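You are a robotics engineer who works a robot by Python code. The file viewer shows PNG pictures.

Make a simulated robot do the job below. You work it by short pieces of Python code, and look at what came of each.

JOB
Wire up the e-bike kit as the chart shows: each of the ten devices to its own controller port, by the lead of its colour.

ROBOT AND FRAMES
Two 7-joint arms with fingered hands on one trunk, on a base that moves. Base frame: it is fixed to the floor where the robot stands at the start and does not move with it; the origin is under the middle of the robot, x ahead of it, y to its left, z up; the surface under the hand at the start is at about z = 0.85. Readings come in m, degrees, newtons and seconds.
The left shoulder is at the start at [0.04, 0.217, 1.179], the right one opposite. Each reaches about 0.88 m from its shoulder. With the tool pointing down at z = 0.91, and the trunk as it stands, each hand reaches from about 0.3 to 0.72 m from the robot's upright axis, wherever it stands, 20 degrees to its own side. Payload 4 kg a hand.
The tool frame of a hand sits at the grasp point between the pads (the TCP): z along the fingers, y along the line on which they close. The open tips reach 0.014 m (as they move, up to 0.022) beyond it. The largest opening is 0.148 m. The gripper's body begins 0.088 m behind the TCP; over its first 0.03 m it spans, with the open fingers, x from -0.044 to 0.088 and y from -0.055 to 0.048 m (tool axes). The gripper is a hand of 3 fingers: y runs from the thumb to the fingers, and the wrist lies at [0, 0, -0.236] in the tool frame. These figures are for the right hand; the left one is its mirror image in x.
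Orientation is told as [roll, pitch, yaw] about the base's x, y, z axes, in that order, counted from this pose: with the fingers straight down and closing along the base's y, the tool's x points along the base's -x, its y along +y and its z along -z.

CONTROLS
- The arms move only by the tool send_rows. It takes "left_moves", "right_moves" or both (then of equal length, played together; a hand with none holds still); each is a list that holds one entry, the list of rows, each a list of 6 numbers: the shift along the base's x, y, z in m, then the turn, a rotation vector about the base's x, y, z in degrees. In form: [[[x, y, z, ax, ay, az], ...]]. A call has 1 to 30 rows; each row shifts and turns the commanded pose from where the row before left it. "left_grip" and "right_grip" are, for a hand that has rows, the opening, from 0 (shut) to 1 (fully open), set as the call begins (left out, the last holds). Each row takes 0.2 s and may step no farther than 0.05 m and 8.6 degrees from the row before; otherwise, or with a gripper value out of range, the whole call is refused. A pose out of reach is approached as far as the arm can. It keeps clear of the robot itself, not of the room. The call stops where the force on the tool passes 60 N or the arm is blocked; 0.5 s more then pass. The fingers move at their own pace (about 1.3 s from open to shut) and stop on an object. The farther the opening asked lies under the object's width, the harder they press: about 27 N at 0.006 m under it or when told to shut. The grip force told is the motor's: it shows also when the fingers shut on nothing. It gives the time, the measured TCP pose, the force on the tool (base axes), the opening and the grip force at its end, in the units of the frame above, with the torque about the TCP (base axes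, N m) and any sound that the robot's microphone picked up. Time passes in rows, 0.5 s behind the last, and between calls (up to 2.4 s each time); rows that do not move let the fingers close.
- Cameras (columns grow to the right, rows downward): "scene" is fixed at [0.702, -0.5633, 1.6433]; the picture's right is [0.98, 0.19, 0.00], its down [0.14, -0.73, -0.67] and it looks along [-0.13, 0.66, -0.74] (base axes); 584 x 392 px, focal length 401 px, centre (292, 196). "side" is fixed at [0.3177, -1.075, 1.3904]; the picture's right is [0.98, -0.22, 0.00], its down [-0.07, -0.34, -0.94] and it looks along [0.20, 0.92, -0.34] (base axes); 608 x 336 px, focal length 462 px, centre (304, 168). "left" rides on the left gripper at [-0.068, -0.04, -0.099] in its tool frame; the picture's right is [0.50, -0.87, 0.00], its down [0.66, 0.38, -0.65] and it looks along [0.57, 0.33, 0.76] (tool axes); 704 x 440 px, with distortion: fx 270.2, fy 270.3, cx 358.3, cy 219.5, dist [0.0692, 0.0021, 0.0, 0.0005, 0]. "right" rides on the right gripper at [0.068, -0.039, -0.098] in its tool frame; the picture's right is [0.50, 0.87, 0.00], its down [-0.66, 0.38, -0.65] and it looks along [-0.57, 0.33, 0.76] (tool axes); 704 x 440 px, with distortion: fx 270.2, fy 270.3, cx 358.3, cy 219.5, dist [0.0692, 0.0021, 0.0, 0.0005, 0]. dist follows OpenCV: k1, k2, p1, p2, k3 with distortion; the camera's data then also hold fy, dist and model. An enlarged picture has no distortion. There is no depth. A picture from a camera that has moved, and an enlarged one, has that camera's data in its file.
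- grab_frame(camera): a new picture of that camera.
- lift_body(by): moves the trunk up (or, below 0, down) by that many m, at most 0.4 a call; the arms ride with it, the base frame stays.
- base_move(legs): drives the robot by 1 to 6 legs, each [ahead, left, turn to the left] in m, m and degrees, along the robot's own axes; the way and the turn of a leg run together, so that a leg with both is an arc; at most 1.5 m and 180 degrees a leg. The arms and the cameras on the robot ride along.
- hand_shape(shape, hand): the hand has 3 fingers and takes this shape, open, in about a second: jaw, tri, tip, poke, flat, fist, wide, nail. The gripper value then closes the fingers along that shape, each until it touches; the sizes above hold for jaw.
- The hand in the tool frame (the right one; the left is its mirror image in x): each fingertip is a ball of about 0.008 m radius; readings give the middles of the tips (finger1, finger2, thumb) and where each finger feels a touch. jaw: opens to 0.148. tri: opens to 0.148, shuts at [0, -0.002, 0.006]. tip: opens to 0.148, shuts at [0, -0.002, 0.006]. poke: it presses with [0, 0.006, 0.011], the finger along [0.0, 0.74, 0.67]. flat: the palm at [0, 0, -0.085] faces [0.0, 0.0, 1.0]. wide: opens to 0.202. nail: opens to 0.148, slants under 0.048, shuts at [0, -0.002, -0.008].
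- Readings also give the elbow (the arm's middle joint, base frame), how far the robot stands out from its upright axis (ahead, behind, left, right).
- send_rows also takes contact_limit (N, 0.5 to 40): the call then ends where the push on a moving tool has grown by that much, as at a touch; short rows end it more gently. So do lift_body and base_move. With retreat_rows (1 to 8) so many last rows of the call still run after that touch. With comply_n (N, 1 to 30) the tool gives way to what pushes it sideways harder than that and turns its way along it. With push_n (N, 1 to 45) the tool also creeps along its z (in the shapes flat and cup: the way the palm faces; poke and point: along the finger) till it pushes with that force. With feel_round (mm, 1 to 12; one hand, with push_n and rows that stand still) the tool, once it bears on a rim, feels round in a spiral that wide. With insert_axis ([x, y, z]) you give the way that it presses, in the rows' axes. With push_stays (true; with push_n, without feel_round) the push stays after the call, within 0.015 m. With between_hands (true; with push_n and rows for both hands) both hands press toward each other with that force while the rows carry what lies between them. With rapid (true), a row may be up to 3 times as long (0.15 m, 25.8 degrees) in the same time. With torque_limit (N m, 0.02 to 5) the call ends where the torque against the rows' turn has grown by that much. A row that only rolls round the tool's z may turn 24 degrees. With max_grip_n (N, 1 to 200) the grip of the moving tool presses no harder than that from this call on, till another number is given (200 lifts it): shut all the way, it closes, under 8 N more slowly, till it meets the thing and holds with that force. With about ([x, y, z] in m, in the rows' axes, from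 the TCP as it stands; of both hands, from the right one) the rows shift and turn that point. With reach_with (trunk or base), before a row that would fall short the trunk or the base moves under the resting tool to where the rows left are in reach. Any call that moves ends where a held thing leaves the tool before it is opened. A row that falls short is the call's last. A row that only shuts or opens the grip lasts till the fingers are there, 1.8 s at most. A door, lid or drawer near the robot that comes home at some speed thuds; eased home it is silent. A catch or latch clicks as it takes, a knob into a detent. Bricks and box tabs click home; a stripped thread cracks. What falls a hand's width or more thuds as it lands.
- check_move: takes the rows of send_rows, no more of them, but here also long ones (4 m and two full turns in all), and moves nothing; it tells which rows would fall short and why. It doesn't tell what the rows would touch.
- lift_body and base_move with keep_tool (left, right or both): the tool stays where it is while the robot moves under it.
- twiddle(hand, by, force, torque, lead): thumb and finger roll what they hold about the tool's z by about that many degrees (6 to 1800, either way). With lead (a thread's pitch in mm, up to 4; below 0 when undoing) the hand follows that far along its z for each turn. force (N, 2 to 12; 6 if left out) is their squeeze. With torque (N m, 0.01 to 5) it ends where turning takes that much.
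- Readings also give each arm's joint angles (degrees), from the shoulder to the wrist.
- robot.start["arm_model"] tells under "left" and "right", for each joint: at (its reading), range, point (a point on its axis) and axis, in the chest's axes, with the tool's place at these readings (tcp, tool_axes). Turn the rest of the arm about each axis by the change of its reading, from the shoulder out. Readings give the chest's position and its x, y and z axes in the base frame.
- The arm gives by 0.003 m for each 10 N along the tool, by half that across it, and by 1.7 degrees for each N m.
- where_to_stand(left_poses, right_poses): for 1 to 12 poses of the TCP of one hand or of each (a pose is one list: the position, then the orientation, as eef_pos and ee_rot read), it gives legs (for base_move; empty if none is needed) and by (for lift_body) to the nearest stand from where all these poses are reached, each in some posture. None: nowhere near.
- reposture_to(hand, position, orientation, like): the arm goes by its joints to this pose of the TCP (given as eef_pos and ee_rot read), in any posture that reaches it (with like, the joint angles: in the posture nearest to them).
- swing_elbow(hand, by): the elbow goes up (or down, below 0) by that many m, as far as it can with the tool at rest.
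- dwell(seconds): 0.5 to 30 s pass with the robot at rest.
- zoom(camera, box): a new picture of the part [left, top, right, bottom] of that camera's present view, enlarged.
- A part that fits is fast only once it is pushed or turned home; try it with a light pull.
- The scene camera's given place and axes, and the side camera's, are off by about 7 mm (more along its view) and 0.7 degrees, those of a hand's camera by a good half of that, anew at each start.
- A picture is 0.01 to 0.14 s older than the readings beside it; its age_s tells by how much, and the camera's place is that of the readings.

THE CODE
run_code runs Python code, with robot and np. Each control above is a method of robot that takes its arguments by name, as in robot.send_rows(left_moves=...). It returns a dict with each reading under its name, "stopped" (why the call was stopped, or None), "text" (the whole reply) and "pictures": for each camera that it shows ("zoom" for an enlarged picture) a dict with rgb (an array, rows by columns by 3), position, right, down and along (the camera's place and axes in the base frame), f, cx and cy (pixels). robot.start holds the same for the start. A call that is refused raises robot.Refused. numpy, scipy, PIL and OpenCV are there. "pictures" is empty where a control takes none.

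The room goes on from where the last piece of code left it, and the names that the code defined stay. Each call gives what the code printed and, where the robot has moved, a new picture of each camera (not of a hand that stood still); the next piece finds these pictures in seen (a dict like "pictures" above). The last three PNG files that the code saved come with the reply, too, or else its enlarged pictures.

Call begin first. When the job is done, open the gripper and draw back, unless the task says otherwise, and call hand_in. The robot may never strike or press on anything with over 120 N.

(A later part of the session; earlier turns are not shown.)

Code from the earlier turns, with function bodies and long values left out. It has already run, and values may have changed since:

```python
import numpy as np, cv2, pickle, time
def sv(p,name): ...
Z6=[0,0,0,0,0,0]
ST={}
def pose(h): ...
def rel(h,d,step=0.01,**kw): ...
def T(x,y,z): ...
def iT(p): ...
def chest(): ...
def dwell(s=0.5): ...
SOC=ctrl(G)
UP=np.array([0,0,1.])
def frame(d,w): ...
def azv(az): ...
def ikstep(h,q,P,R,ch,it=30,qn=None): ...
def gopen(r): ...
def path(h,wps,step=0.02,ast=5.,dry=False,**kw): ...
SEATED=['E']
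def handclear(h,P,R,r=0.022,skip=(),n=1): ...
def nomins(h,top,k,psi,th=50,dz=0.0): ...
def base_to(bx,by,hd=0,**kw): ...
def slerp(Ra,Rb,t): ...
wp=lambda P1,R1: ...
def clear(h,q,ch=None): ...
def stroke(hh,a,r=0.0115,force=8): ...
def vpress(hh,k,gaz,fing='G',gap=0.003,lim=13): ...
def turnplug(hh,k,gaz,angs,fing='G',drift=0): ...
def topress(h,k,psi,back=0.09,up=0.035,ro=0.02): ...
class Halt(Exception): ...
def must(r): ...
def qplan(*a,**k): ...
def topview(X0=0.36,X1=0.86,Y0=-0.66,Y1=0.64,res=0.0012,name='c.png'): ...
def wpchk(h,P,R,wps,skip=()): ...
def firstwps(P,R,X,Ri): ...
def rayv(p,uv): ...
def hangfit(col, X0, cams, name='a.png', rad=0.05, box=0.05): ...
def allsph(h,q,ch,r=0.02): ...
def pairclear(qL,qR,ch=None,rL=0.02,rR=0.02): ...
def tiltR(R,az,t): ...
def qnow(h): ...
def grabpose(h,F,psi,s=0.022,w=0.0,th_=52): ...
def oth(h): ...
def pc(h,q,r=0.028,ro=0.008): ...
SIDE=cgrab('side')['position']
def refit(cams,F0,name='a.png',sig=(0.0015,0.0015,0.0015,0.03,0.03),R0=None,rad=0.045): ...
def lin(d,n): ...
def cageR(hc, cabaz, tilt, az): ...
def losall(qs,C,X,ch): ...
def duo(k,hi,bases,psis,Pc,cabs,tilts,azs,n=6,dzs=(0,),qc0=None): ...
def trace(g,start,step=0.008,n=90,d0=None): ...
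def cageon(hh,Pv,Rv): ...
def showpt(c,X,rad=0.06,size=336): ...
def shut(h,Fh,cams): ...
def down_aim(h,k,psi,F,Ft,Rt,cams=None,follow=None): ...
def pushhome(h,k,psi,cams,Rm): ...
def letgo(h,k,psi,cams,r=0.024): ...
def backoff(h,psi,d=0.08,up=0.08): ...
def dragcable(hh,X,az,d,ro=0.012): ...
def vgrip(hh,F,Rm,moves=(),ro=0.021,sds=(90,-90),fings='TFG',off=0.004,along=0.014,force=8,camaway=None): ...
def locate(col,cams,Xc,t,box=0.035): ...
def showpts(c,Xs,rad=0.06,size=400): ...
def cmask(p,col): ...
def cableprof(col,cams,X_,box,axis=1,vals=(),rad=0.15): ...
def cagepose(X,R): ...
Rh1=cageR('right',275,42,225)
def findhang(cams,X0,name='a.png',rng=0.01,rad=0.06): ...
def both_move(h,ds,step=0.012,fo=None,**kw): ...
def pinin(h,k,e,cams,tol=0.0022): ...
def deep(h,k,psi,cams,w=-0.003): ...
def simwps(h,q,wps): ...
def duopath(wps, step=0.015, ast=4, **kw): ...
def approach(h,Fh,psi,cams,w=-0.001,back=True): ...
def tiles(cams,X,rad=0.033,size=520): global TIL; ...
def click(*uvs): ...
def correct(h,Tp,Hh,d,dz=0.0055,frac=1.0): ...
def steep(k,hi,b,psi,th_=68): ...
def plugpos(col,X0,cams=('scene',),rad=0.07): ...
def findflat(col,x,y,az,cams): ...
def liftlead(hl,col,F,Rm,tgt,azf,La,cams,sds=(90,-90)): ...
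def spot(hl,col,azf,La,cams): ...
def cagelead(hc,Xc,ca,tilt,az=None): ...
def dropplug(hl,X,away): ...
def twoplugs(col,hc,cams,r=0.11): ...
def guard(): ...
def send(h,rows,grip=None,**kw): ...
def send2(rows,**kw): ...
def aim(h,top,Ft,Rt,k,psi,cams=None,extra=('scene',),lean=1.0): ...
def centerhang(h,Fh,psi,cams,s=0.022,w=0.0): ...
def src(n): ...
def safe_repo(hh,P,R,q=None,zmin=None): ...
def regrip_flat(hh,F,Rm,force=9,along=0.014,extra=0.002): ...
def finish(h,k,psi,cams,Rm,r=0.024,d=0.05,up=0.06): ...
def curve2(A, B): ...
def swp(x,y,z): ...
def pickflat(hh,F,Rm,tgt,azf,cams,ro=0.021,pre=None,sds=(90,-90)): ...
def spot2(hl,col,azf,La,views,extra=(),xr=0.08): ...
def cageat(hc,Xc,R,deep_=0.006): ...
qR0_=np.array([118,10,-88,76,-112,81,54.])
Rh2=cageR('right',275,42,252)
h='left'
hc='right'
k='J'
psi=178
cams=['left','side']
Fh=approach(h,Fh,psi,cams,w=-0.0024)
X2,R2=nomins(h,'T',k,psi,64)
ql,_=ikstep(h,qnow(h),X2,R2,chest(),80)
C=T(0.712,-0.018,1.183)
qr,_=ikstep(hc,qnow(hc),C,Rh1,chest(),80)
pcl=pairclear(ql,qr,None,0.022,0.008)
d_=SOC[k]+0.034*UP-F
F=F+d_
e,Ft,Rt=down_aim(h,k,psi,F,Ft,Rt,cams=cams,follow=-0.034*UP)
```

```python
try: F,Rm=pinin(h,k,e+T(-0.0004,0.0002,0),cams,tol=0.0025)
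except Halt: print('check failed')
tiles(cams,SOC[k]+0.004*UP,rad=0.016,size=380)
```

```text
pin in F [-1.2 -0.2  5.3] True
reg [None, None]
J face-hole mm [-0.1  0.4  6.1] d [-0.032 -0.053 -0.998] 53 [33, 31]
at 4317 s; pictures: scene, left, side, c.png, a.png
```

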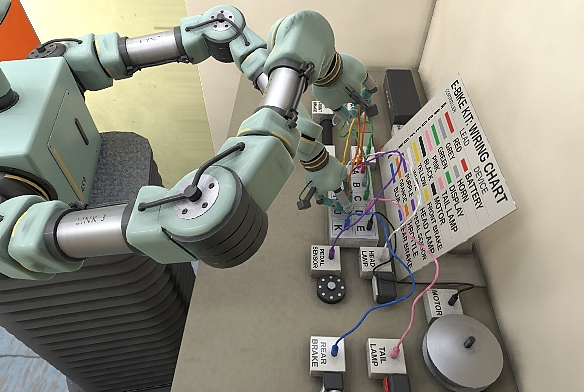

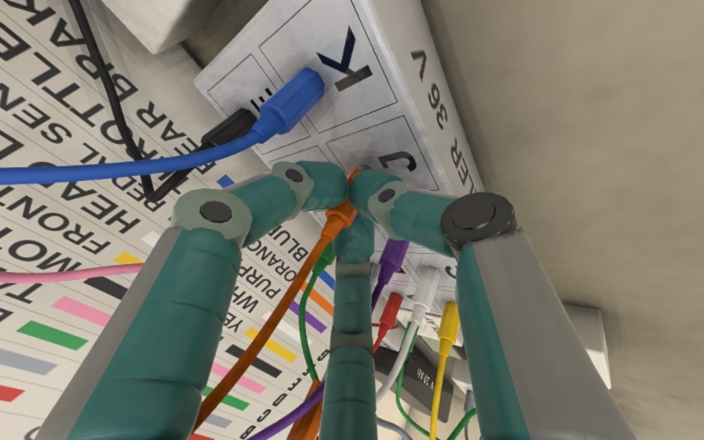

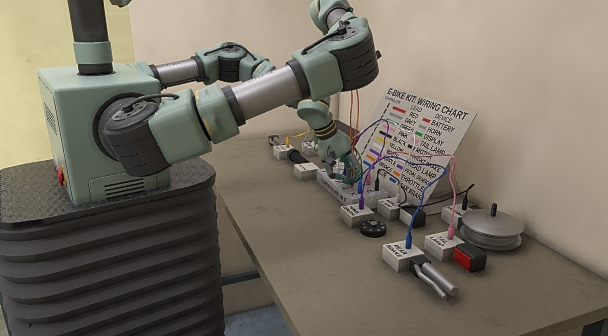

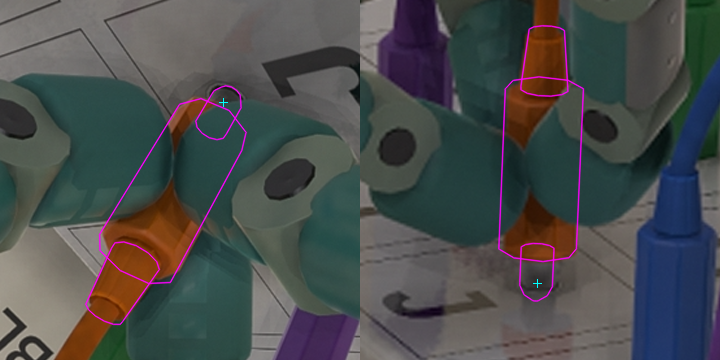

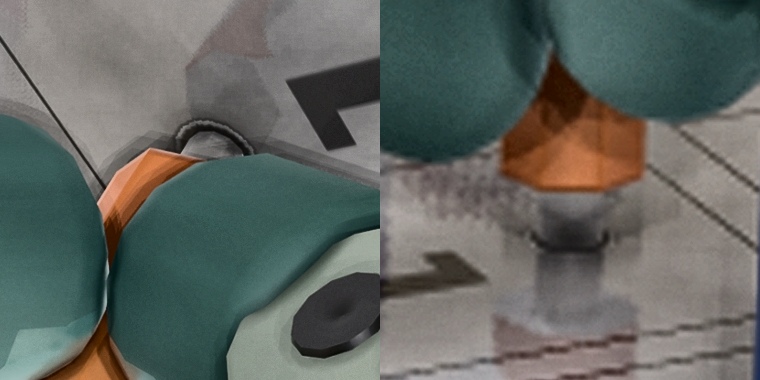

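```python
must(rel(hc,T(0.004,0.0,-0.007),step=0.004))
F,Rm=deep(h,k,psi,cams,w=-0.0035)
```

```text
move [6.1 0.9 2.8]
[-0.5  0.2 -0.1] None [[-0.0148, 0.0092, 0.0064], [0.0161, 0.0086, 0.0053], [-0.0006, -0.018, 0.0063]]
reg [None, None]
J face-hole mm [ 0.9 -1.3  6.3] d [-0.063  0.134 -0.989] 115 [74, 56]
move [-2.4 -0.1  2.6]
4324.3 gf 16.1 gap 0.0114 [[-0.0104, 0.0068, 0.0067], [0.0096, 0.0049, 0.0039], [0.0004, -0.0141, 0.0064]] [[-0.0064, 0.0044, 0.0041], [0.004, 0.001, 0.0022], [-0.001, -0.0095, 0.0085]]
[-0.9242  0.0484  0.22  ]
reg [None, None]
J face-hole mm [-0.2  0.7  6.8] d [ 0.042  0.043 -0.998] 67 [43, 36]
at 4325 s; pictures: scene, right, left, side, b.png, a.png
```

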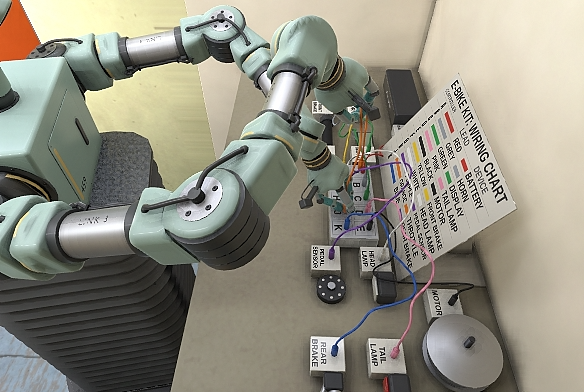

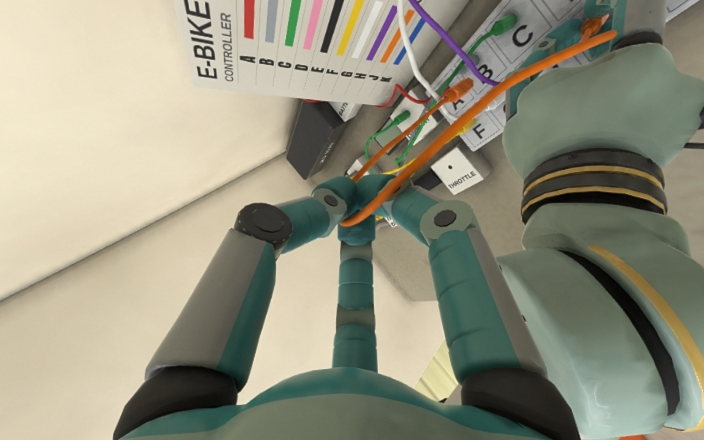

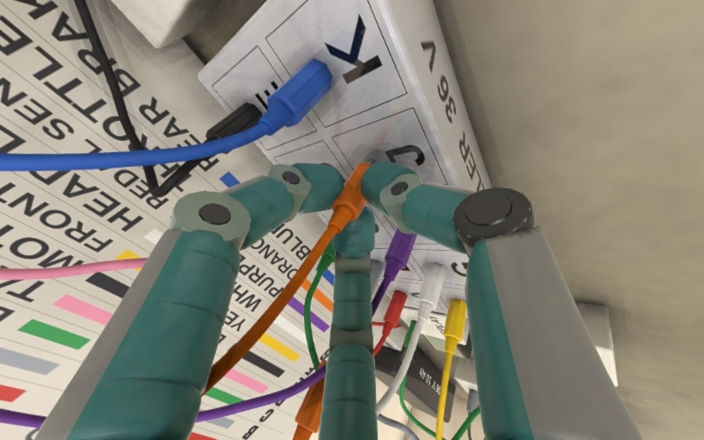

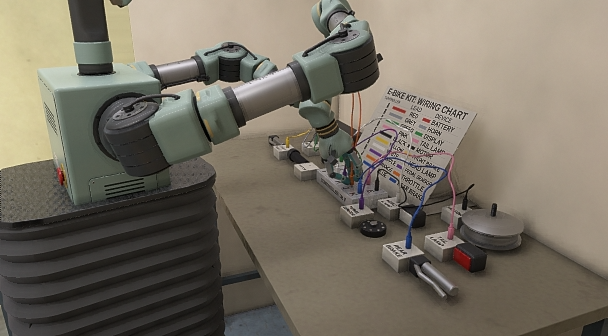

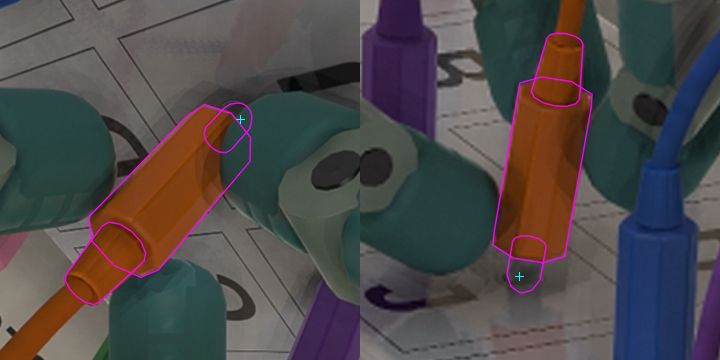

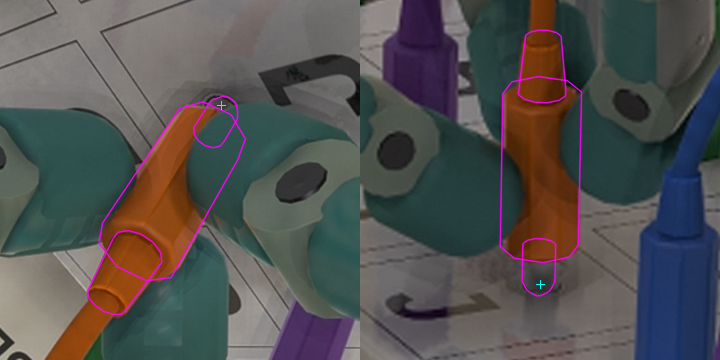

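```python
finish(h,k,psi,cams,frame(-UP,azv(180)),r=0.0215)
```

```text
4325.8 [ 0.7066 -0.0499  0.9216] F [-4.1  0.1  3.5] gf 16.2 [[-0.0061, 0.0045, 0.0042], [0.0042, 0.0021, 0.0036], [-0.0012, -0.0094, 0.0076]]
4326.6 [ 0.7056 -0.0499  0.9181] F [-4.2 -0.2  6.2] gf 15.9 [[-0.0057, 0.0039, 0.005], [0.0038, 0.0032, 0.0027], [-0.0008, -0.0089, 0.0071]]
4327.2 [ 0.7063 -0.0499  0.9182] F [-4.4  1.1 10.5] gf 16.2 [[-0.0064, 0.005, 0.0039], [0.0042, 0.0033, 0.0031], [-0.0014, -0.0079, 0.0071]]
  >> heard: snap
4328.2 [ 0.7076 -0.0492  0.9131] F [-5.2  1.  10.2] gf 15.8 [[-0.0064, 0.0048, 0.0047], [0.0042, 0.0029, 0.0022], [-0.0018, -0.0078, 0.0062]]
snap
home [ 0.7076 -0.0492  0.9129] [-5.2  0.5 13.4] True
reg [None, None]
J face-hole mm [-0.1  0.3 -2.2] d [-0.008 -0.03  -1.   ] 49 [31, 29]
unloaded [-0.4  0.1  2.9]
[ 0.8 -0.3  1.1] [None, None, [0.0049, -0.0251, 0.0146]]
J face-hole mm [ 0.1  0.2 -2.1] d [ 0.047  0.017 -0.999] 155 [95, 83]
Traceback (most recent call last):
  File "code506", line 1, in <module>
    finish(h,k,psi,cams,frame(-UP,azv(180)),r=0.0215)
    ~~~~~~^^^^^^^^^^^^^^^^^^^^^^^^^^^^^^^^^^^^^^^^^^^
  File "code406", line 6, in finish
    if abs((F-SOC[k])[2])>0.0015: raise Halt()
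                                  ^^^^^^^^^^^^
Halt
at 4334 s; pictures: scene, left, side, a.png
```

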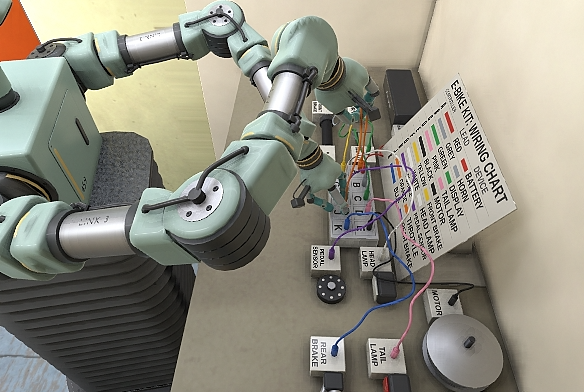

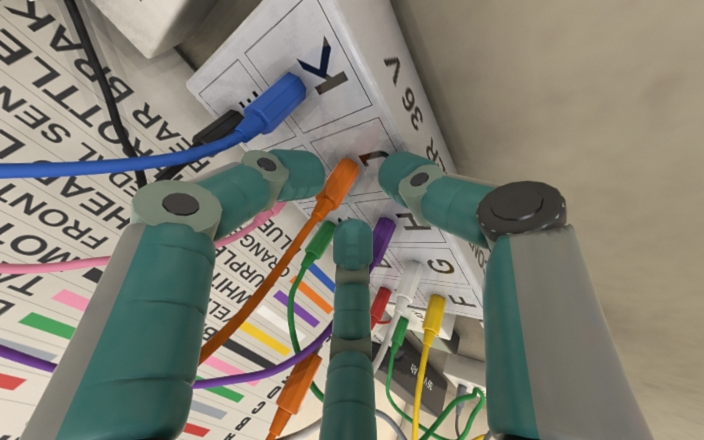

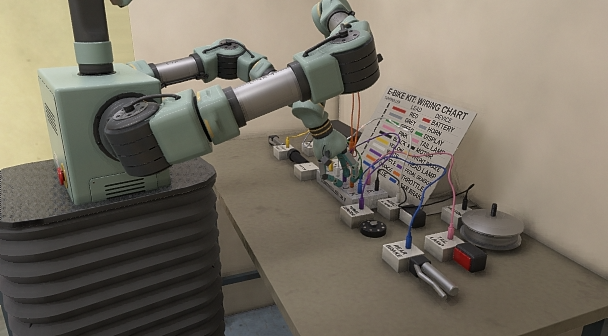

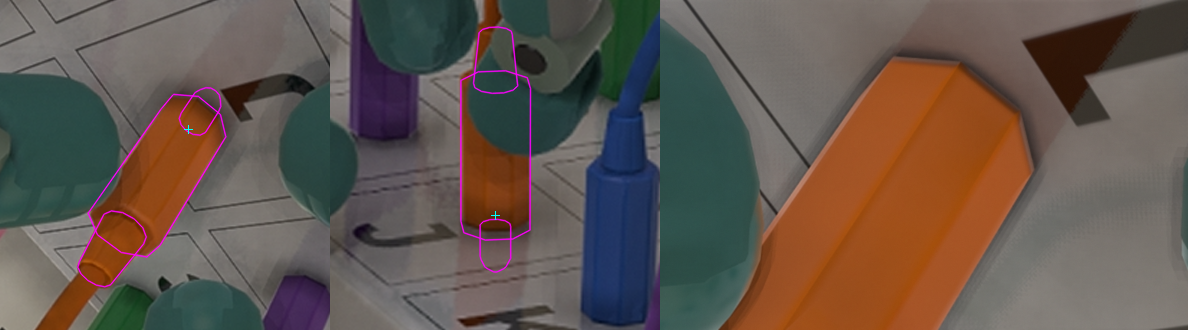

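```python
backoff(h,psi,d=0.05,up=0.06)
print(SEATED)
tiles(['left','side'],SOC[k]+0.015*UP,rad=0.07,size=520)
k='THR'
o=duo('THR','left',[(0.09,by,hd) for by in (-0.02,-0.08,-0.14) for hd in (12,20)],[172,180],T(0.685,0.085,1.07),[275],[37,42],[258],qc0=qR0_,n=12)
```

```text
['E', 'MOTOR', 'A', 'BATT', 'C', 'DISP', 'B', 'HORN', 'F', 'FRONT', 'D', 'TAIL', 'G', 'HEAD', 'K', 'REAR', 'PED', 'H', 'J']
51.7 (0.09, -0.14, 12) 0 172 (275, 37, 258) [96, 40, -116, 100, -136, 48, -132] [95, 9, -84, 66, -101, 72, 43] (0.164, 'table') (0.209, 'cableREAR') (0.087, 'palm', 'f2k1') (0.017, 'lf2k1') (0.0007, 'Ttip', 'THR')
51.7 (0.09, -0.14, 20) 0 180 (275, 37, 258) [96, 26, -116, 94, -137, 51, -125] [95, 21, -85, 77, -104, 71, 51] (0.164, 'table') (0.194, 'cableREAR') (0.081, 'arm', 'f2k2') (0.019, 'lf2k1') (0.0007, 'Ttip', 'THR')
50.5 (0.09, -0.02, 20) 0 172 (275, 37, 258) [97, 15, -117, 95, -140, 53, -119] [96, 39, -85, 92, -101, 72, 47] (0.164, 'table') (0.197, 'cableREAR') (0.087, 'palm', 'f2k1') (0.017, 'lf2k1') (0.0007, 'Ttip', 'THR')
49.3 (0.09, -0.08, 20) 0 180 (275, 37, 258) [97, 19, -118, 96, -141, 55, -116] [96, 30, -85, 86, -103, 71, 50] (0.164, 'table') (0.193, 'cableREAR') (0.081, 'arm', 'f2k2') (0.019, 'lf2k1') (0.0007, 'Ttip', 'THR')
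48.1 (0.09, -0.08, 12) 0 172 (275, 37, 258) [97, 33, -118, 103, -142, 52, -121] [95, 19, -84, 76, -101, 72, 43] (0.164, 'table') (0.206, 'cableREAR') (0.087, 'palm', 'f2k1') (0.017, 'lf2k1') (0.0007, 'Ttip', 'THR')
48.1 (0.09, -0.14, 20) 0 172 (275, 37, 258) [84, 31, -97, 92, -136, 58, -150] [95, 21, -85, 77, -104, 71, 51] (0.164, 'table') (0.194, 'cableREAR') (0.087, 'palm', 'f2k1') (0.017, 'lf2k1') (0.0007, 'Ttip', 'THR')
48.0 (0.09, -0.08, 20) 0 172 (275, 37, 258) [85, 25, -99, 95, -142, 62, -141] [96, 30, -85, 86, -103, 71, 50] (0.164, 'table') (0.193, 'cableREAR') (0.087, 'palm', 'f2k1') (0.017, 'lf2k1') (0.0007, 'Ttip', 'THR')
47.8 (0.09, -0.02, 20) 0 180 (275, 37, 258) [99, 11, -119, 96, -142, 58, -109] [96, 39, -85, 92, -101, 72, 47] (0.164, 'table') (0.197, 'cableREAR') (0.081, 'arm', 'f2k2') (0.019, 'lf2k1') (0.0007, 'Ttip', 'THR')
47.4 (0.09, -0.14, 12) 0 180 (275, 37, 258) [97, 37, -118, 102, -143, 54, -120] [95, 9, -84, 66, -101, 72, 43] (0.164, 'table') (0.209, 'cableREAR') (0.081, 'arm', 'f2k2') (0.019, 'lf2k1') (0.0007, 'Ttip', 'THR')
46.2 (0.09, -0.02, 12) 0 172 (275, 37, 258) [103, 22, -126, 103, -144, 51, -106] [95, 28, -84, 83, -99, 72, 42] (0.164, 'table') (0.209, 'cableREAR') (0.087, 'palm', 'f2k1') (0.017, 'lf2k1') (0.0007, 'Ttip', 'THR')
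44.9 (0.09, -0.08, 12) 0 180 (275, 37, 258) [102, 28, -125, 103, -145, 55, -107] [95, 19, -84, 76, -101, 72, 43] (0.164, 'table') (0.206, 'cableREAR') (0.081, 'arm', 'f2k2') (0.019, 'lf2k1') (0.0007, 'Ttip', 'THR')
43.9 (0.09, -0.02, 12) 0 180 (275, 37, 258) [102, 19, -125, 103, -146, 59, -100] [95, 28, -84, 83, -99, 72, 42] (0.164, 'table') (0.209, 'cableREAR') (0.081, 'arm', 'f2k2') (0.019, 'lf2k1') (0.0007, 'Ttip', 'THR')
at 4341 s; pictures: scene, left, side, a.png
```

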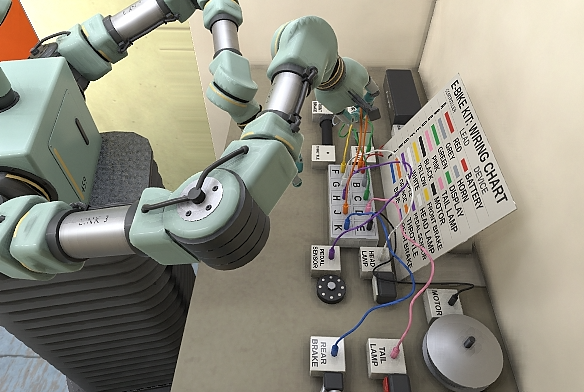

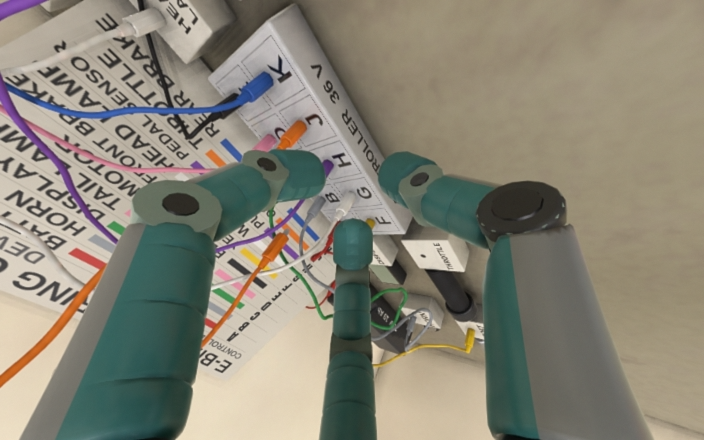

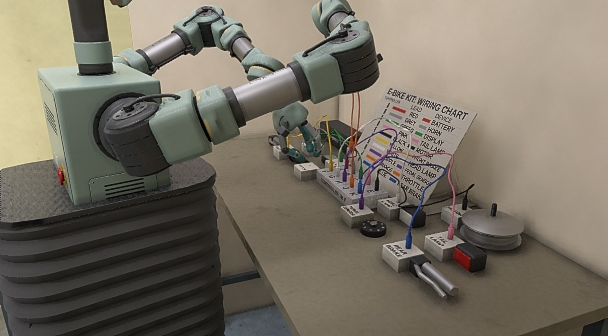

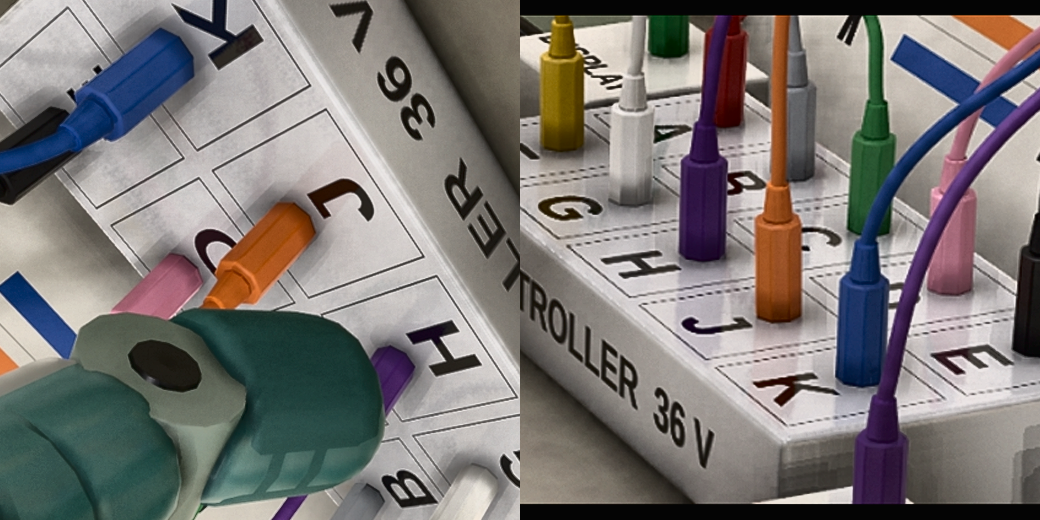

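```python
psi=176; k='THR'
X0=T(0.662,0.14,0.928); Pg,Rg=grabpose(h,X0,psi); P0=Pg+0.11*azv(psi)+0.04*UP
must(path(h,[(P0,Rg)],step=0.02,contact_limit=5))
r=base_to(0.085,-0.12,17,keep_tool='both'); print(r['stopped'],'cut short' in r['text'])
for hh in ('left','right'): print(hh,iT(pose(hh)[0]),qnow(hh).round(0),clear(hh,qnow(hh)))
Pc1=X0-T(0.02,0.035,-0.20)
ql,_=ikstep(h,qnow(h),Pg,Rg,chest(),80); qr,_=ikstep(hc,qnow(hc),Pc1,Rh2,chest(),80); print(ql.round(0),qr.round(0),pairclear(ql,qr,None,0.028,0.008),losall({h:ql,hc:qr},SIDE,X0+0.015*UP,chest()),handclear(h,Pg,Rg,0.028))
must(path(hc,[(T(0.66,-0.014,1.18),Rh1)],step=0.006,contact_limit=2.0)); dwell(1.5)
sv(np.hstack([showpt(c,T(0.69,0.02,1.0),0.12,440) for c in ('scene','side')]),'a.png')
```

```text
sim [ 116.   48. -123.  131. -144.   65. -118.] 0.0001 13 (0.171, 'wall')
base [ 0.0838 -0.1214 17.5   ]
None False
left [0.5431 0.1474 0.9896] [ 114.   39. -120.  130. -144.   66. -114.] (0.171, 'wall')
right [ 0.7154 -0.0181  1.1765] [ 110.   33.  -87.   94. -120.   81.   55.] (0.26, 'cableREAR')
[ 105.   29. -119.  103. -135.   54. -123.] [  99.   20.  -80.   88. -113.   74.   62.] (0.041, 'arm', 'f2k2') (0.006, 'lf2k1') (0.0344, 'Ttip', 'THR')
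sim [ 112.   33.  -87.  104. -122.   83.   64.] 0.0 40 (0.27, 'cableREAR')
at 4358 s; pictures: scene, right, left, side, a.png
```

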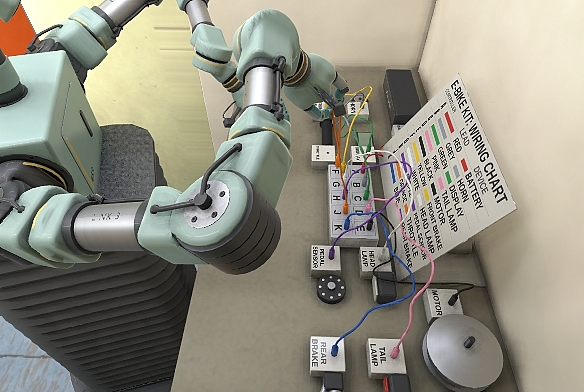

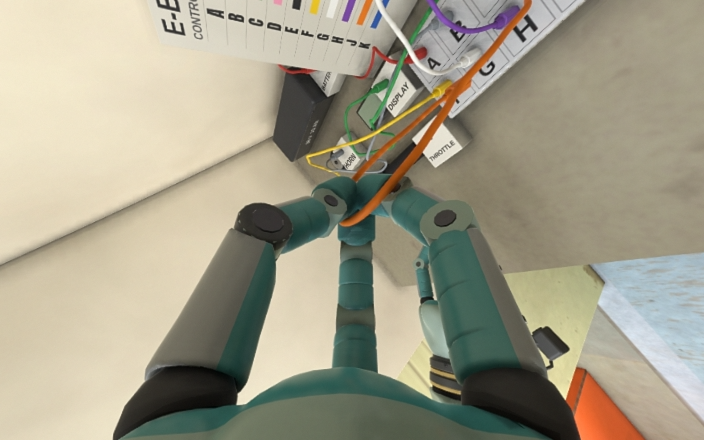

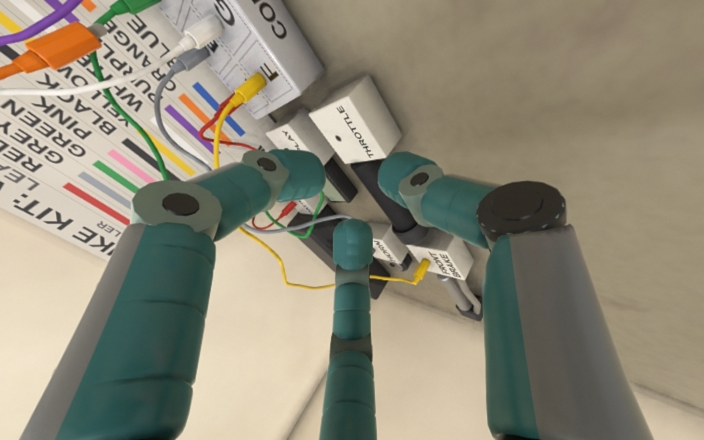

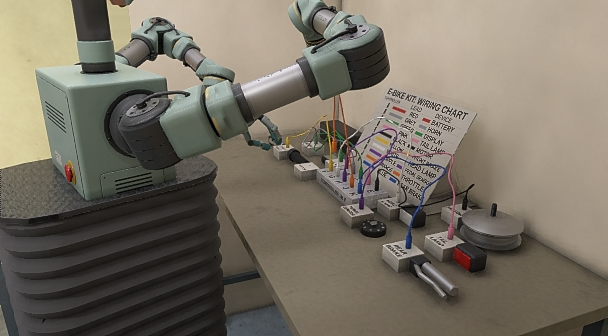

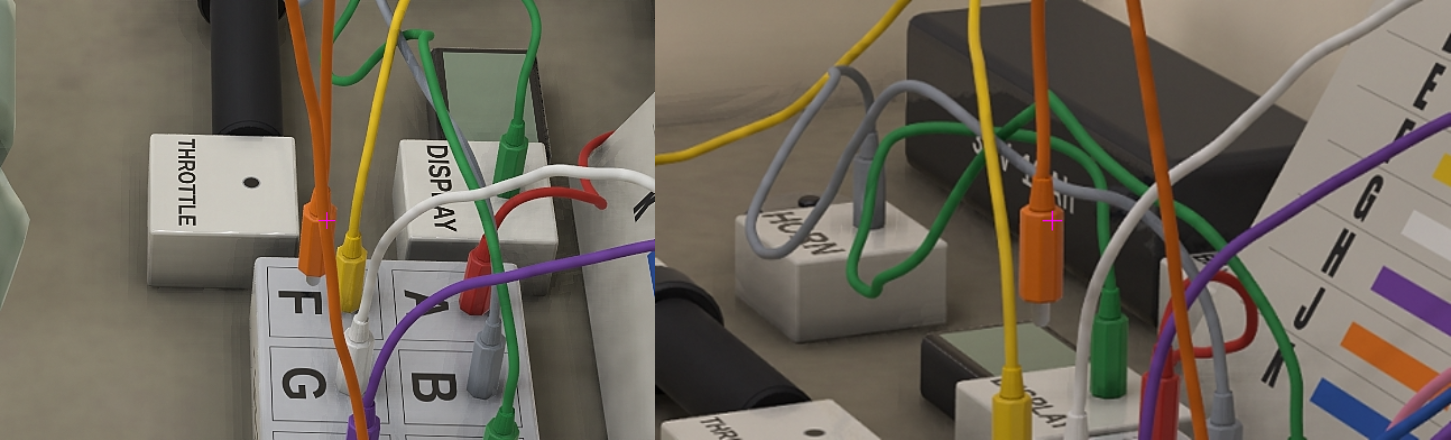

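```python
must(path(hc,[(T(0.642,0.04,1.16),slerp(Rh1,Rh2,0.7)),(Pc1,Rh2)],step=0.007,contact_limit=2.0)); dwell(2)
print(iT(ST[hc+'_mean force']))
Xlo,Xhi=twoplugs('orange','right',['scene','side'],r=0.06)
Fh,Rh=findhang(['side','left'],X0,name='b.png')
```

```text
sim [ 100.   20.  -81.   88. -113.   73.   63.] 0.0 43 (0.217, 'cableREAR')
[-0.1027  0.1787 -0.13  ]
plug [0.6575 0.1461 0.918 ] 5.1 off [ 0.015   0.042  -0.2091]
plug [0.6575 0.1431 0.96  ] 1.4 off [ 0.015   0.039  -0.1671]
hang [0.6565 0.1421 0.9232] d [ 0.004  0.002 -1.   ] 163 [130, 59]
at 4367 s; pictures: scene, right, side, a.png, b.png
```

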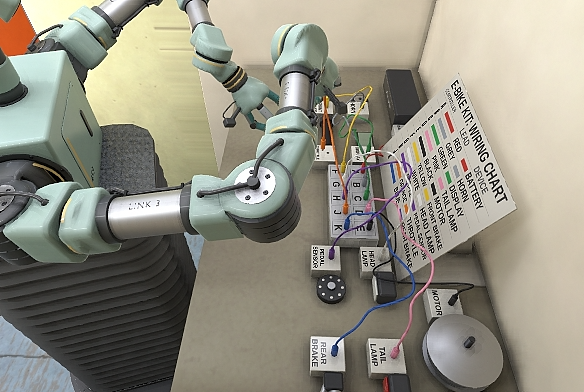

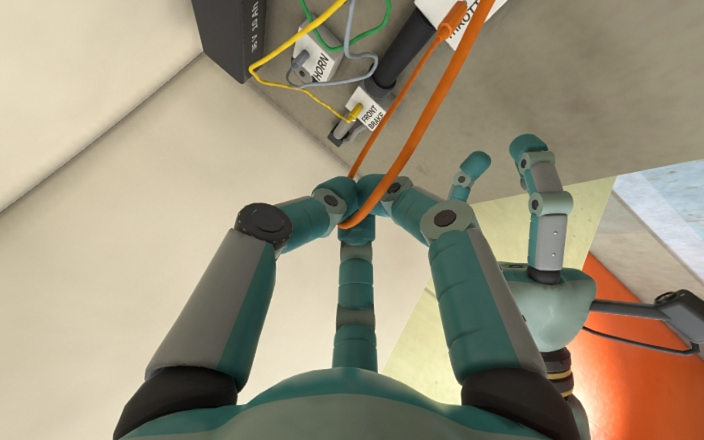

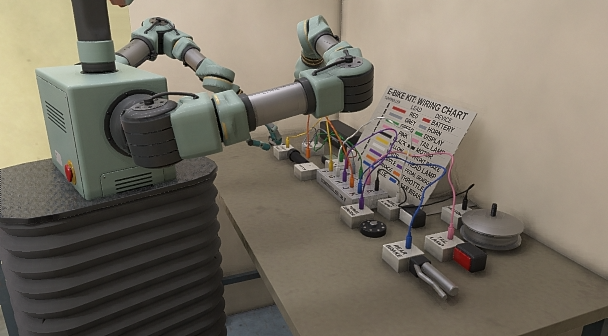

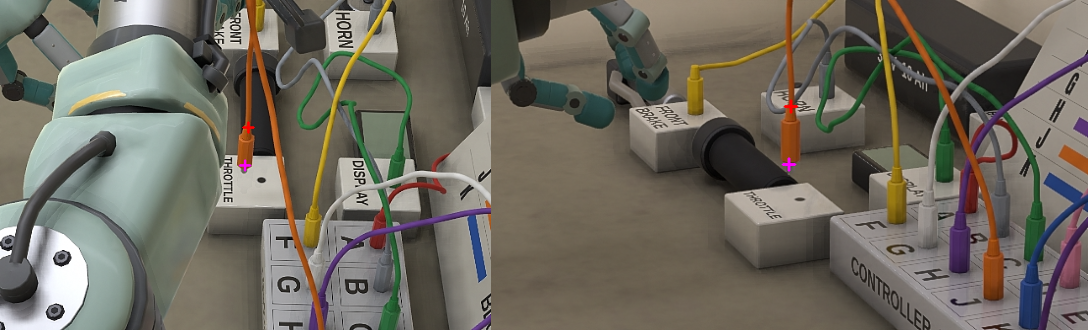

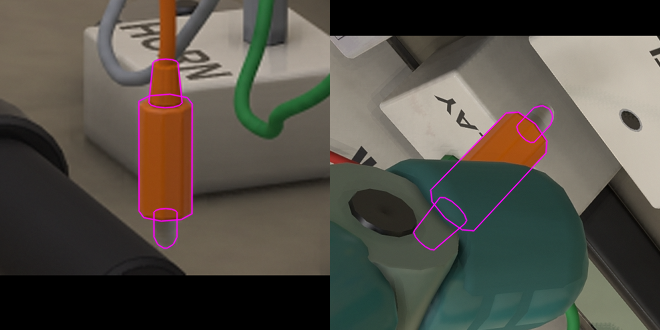

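```python
Fh=approach(h,Fh,psi,cams,w=-0.002)
```

```text
pair (0.048, 'arm', 'f2k2') (0.0296, 'Ttip', 'THR')
sim [ 104.   33. -118.  111. -142.   58. -120.] 0.0 20 (0.181, 'wall')
face [0.6572 0.1443 0.9223] d [-0.005 -0.    -1.   ] 185 [134, 73]
e [ 9.5  1.2 -0.4]
face [0.6567 0.1425 0.9233] d [-0.     0.002 -1.   ] 180 [124, 70]
e [-1.8 -1.7  1.2]
face [0.6568 0.143  0.9231] d [ 0.004  0.01  -1.   ] 186 [123, 68]
e [ 1.8  0.1 -1. ]
at 4380 s; pictures: scene, left, side, a.png
```

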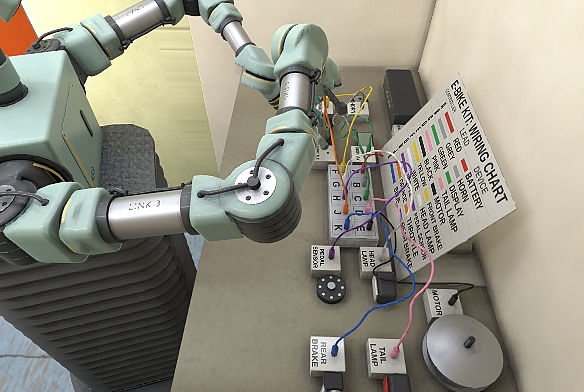

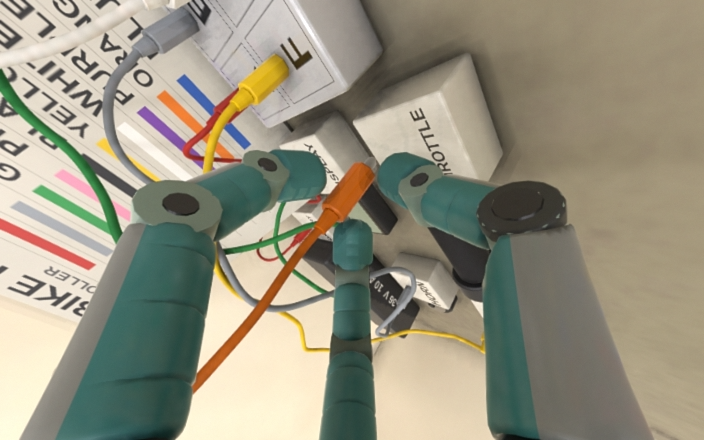

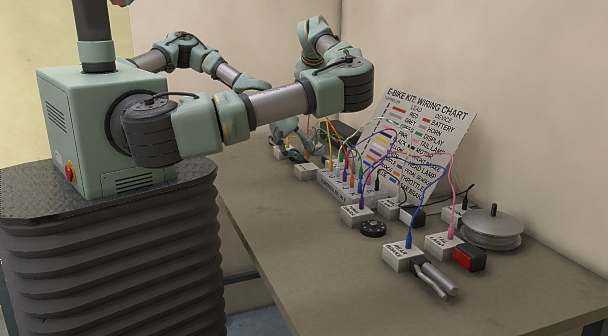

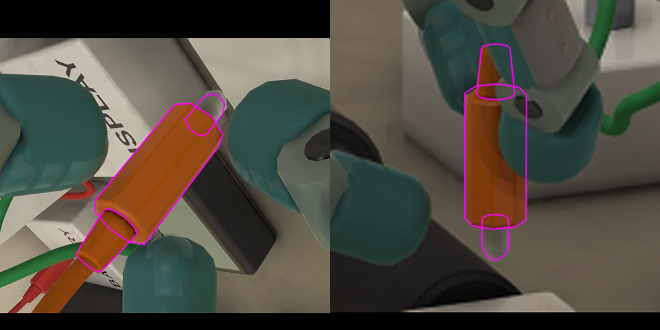

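```python
must(rel(h,T(0.0012,0,-0.0004),step=0.002))
F,Ft,Rt=shut(h,Fh,cams)
assert ST[h+'_touch'] is not None
Rh3=cageR('right',275,37,258); C=T(0.69,0.092,1.07)
X2,R2=nomins(h,'T',k,psi,65); ql,_=ikstep(h,qnow(h),X2,R2,chest(),80)
qr,_=ikstep(hc,qnow(hc),C,Rh3,chest(),80); pcl=pairclear(ql,qr,None,0.022,0.008); print(pcl,losall({hc:qr},SIDE,SOC[k]+0.04*UP,chest())); assert pcl[0]>0.03
Pi_,Ri_=pose(h)
w1={h:(Pi_+T(0.662,0.152,0.922)-F,Ri_),hc:(T(0.665,0.097,1.103),Rh3)}
w2={h:(Pi_+SOC[k]+0.033*UP-F,Ri_),hc:(C+0.014*UP,Rh3)}
duopath([w1,w2],step=0.006,contact_limit=3); dwell()
F=pose(h)[0]+pose(h)[1]@Ft; print(iT(F),pc(h,qnow(h)))
e,Ft,Rt=down_aim(h,k,psi,F,Ft,Rt,cams=cams,follow=-0.016*UP); print(qnow(h).round(0),pc(h,qnow(h)))
```

```text
4382.4 gf 14.3 gap 0.0121 [[-0.0123, 0.0052, 0.0051], [0.0106, 0.0048, 0.0048], [0.0001, -0.0099, 0.004]] [[-0.0079, 0.0045, 0.0047], [0.0054, 0.0043, 0.0029], [-0.0009, -0.0045, 0.0076]]
face [0.658  0.1425 0.9235] d [ 0.069 -0.047 -0.996] 72 [42, 57]
pinch-plug [ 1.7  0.8 21.5]
(0.044, 'arm', 'f2k2') (0.023, 'rarm')
[0.6728 0.1641 0.9192] (0.073, 'f2l1', 'f1tip')
4387.5 d [ 0.122 -0.04  -0.992] x [-0.4  0.5  0.5  2.9  1.1] score 65 [40, 41] | theta 59 pinch [-20.9   0.9  -1.9] | tip-hole [ 1.6 -0.7 12.7] [(1, [-0.0, -0.2, -0.2]), (1, [-0.0, -0.0, -0.1])]
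4391.0 d [ 0.039  0.004 -0.999] x [0.2 0.5 0.4 2.3 0.9] score 68 [40, 42] | theta 61 pinch [-21.    0.8  -2.3] | tip-hole [ 1.  -0.1  6.8] [(1, [-0.1, -1.5, -0.9]), (1, [-0.1, -0.1, -0.3])]
4393.8 d [ 0.002  0.002 -1.   ] x [-0.4  0.6  0.2  0.1  0.9] score 70 [41, 37] | theta 61 pinch [-20.6   0.7  -2.5] | tip-hole [0.6 0.  4.7] [(1, [0.0, -1.0, -0.6]), (1, [-0.2, -0.1, -0.3])]
e [-0.5 -0.  -4.7]
[ 104.   25. -122.   92. -117.   53. -140.] (0.052, 'arm', 'f2k2')
at 4394 s; pictures: scene, right, left, side, b.png, a.png
```

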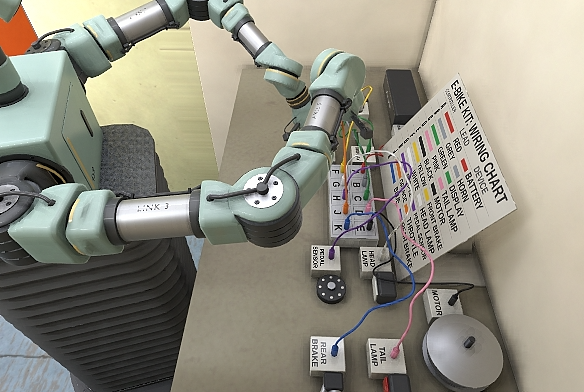

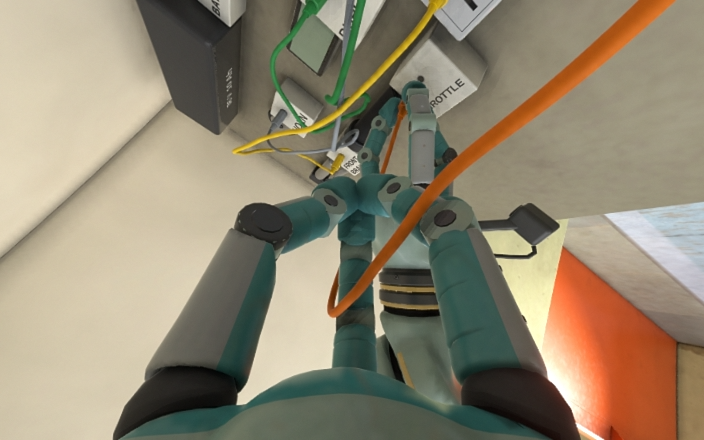

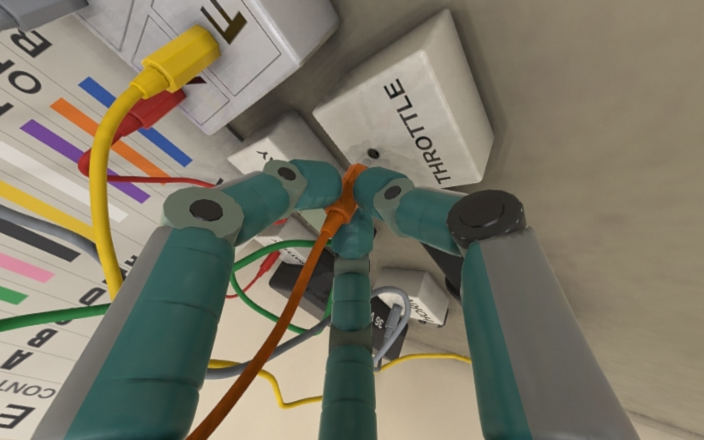

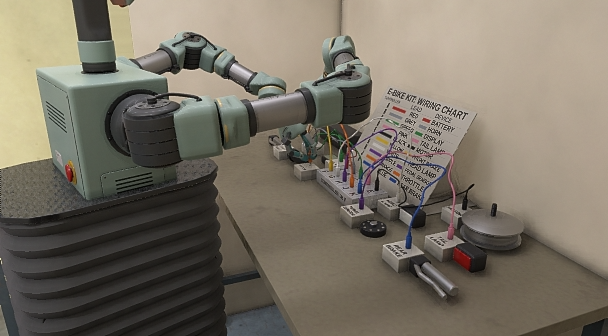

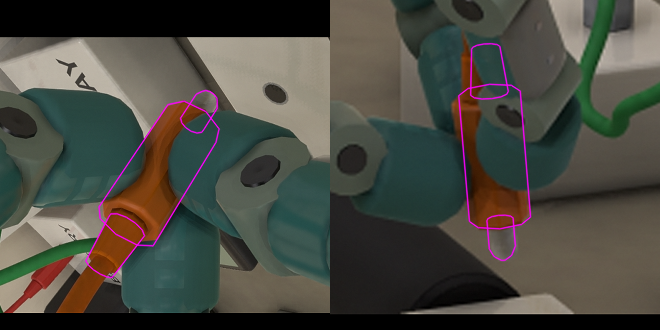

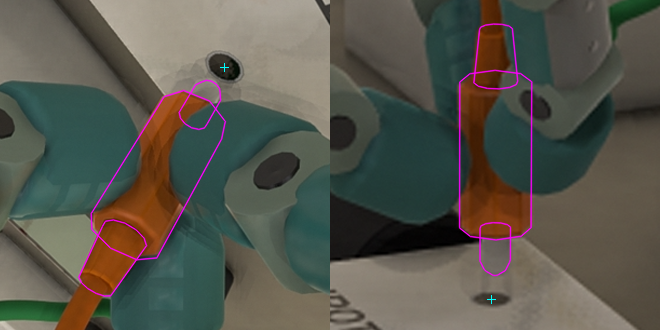

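```python
try: F,Rm=pinin(h,k,e,cams,tol=0.0025)
except Halt: print('check failed')
print(ST[h+'_touch'])
tiles(cams,SOC[k]+0.004*UP,rad=0.016,size=380)
```

```text
pin in F [-1.3  0.4  3.8] True
reg [None, None]
THR face-hole mm [0.2 0.9 6.4] d [-0.042 -0.039 -0.998] 71 [41, 41]
[[-0.0076, 0.0064, 0.0052], [0.0048, 0.0047, 0.0057], [-0.0013, -0.0046, 0.0068]]
at 4400 s; pictures: scene, left, side, c.png, a.png
```

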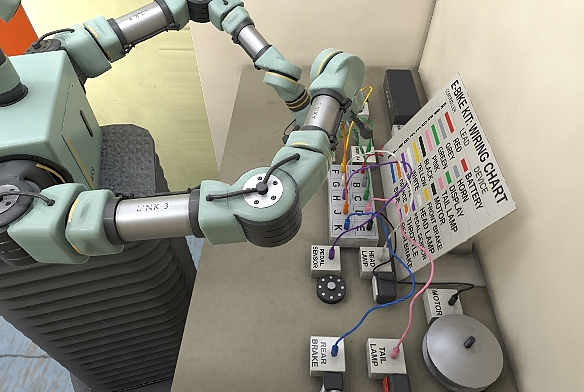

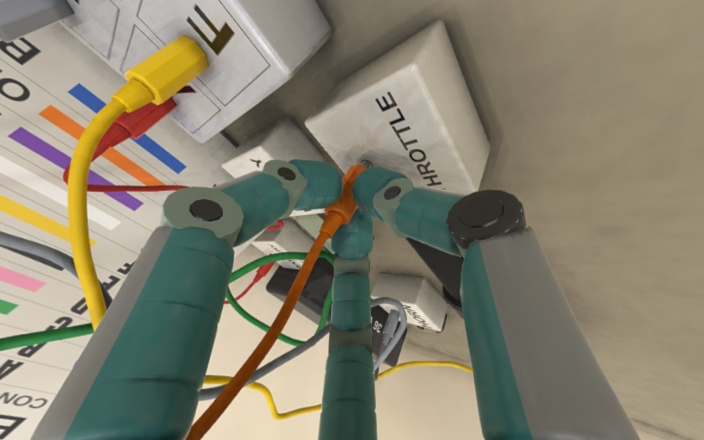

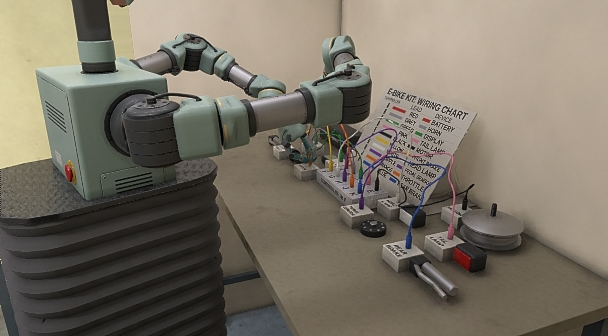

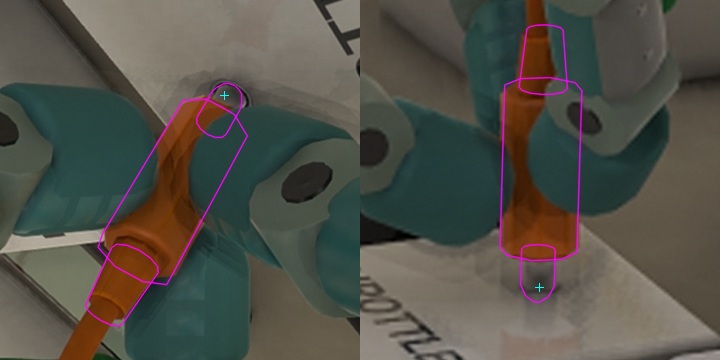

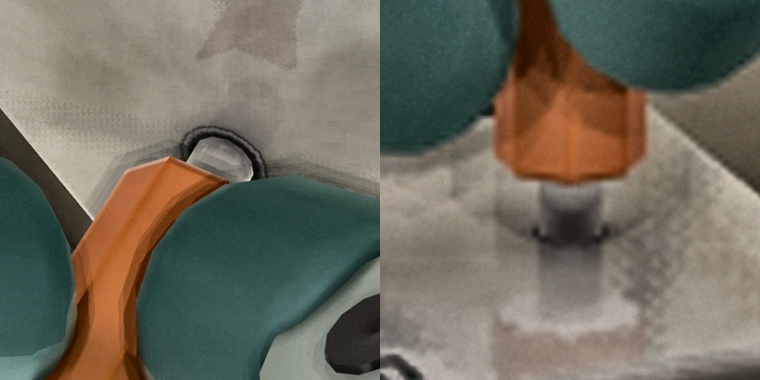

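```python
finish(h,k,psi,cams,frame(-UP,azv(180)),r=0.0225)
```

```text
4403.2 [0.6667 0.1665 0.9127] F [-0.5  1.3  4.7] gf 16.6 [[-0.0075, 0.0059, 0.0038], [0.0052, 0.0059, 0.0047], [-0.0005, -0.0041, 0.0076]]
4404.0 [0.6667 0.1649 0.9101] F [-1.   1.6  9.2] gf 16.1 [[-0.0068, 0.007, 0.0041], [0.0051, 0.006, 0.0052], [-0.0001, -0.0049, 0.0068]]
  >> heard: snap
4405.0 [0.6662 0.1661 0.9063] F [-1.2  1.5  9.1] gf 16.3 [[-0.0064, 0.0072, 0.0045], [0.0058, 0.0064, 0.0051], [-0.0014, -0.0038, 0.0074]]
snap
home [0.6663 0.166  0.9054] [-2.7  2.  11.5] True
reg [None, None]
THR face-hole mm [ 0.5  0.9 -0.7] d [-0.061 -0.018 -0.998] 47 [34, 24]
unloaded [-0.6  1.1  5.4]
[1.3 0.3 2.2] [None, None, [-0.0045, -0.0249, 0.015]]
THR face-hole mm [0.  0.1 0.1] d [-0.008  0.007 -1.   ] 119 [80, 48]
at 4423 s; pictures: scene, left, side, a.png
```

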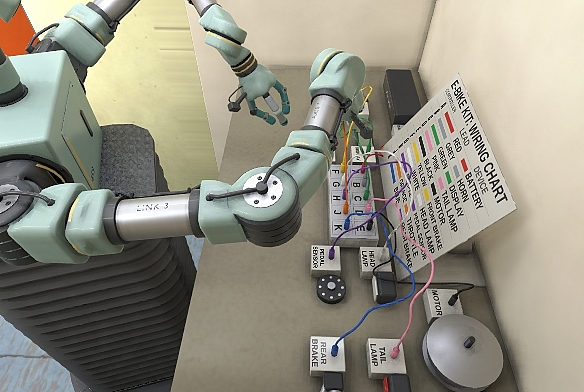

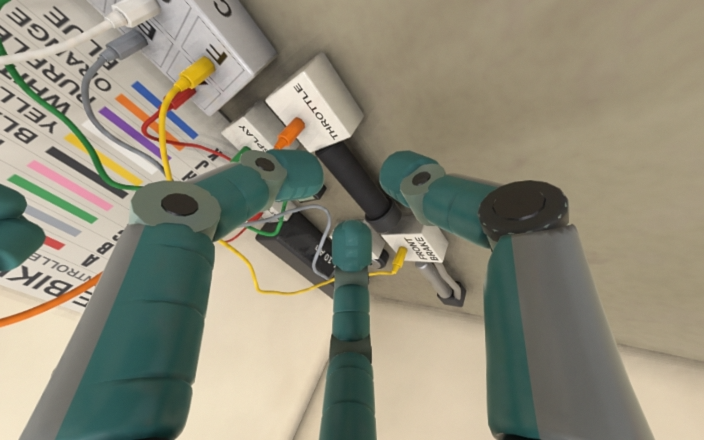

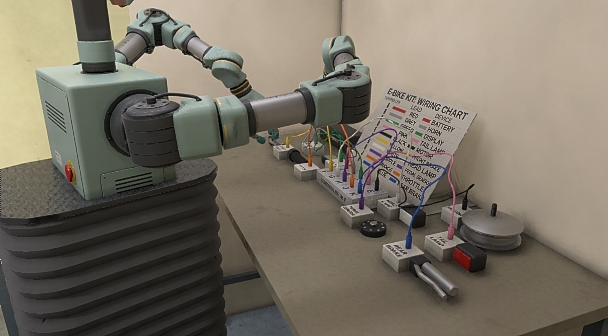

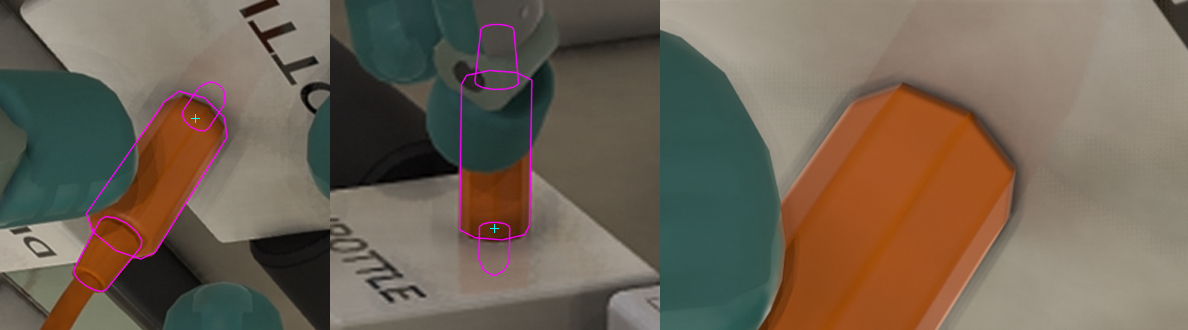

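```python
Rrel=cageR('right',272,28,250); tg=T(0.735,0.072,1.08)
print(simwps(hc,qnow(hc),[(tg,Rrel),(tg+T(-0.04,0,0.1),Rrel)]),handclear(hc,tg,Rrel,0.055,n=3))
must(path(hc,[(tg,Rrel)],step=0.005,contact_limit=2.5))
send(hc,[Z6]*6,grip=gopen(0.055)); dwell(1.5)
sv(np.hstack([showpt(c,T(0.74,0.07,1.05),0.14,380) for c in ('scene','side','left')]),'a.png')
```

```text
([array([ 100.,   13.,  -87.,   57., -105.,   85.,   35.]), array([ 111.,   12.,  -87.,   59., -103.,   94.,   37.])], np.float64(0.0001), 35, (0.219, 'cablePED')) [(0.1136, 'f1tip', 'plugG'), (0.124, 'f1k1', 'plugG'), (0.1317, 'Ttip', 'chart')]
sim [ 100.   13.  -87.   57. -105.   85.   35.] 0.0001 36 (0.219, 'cablePED')
at 4432 s; pictures: scene, right, side, a.png
```

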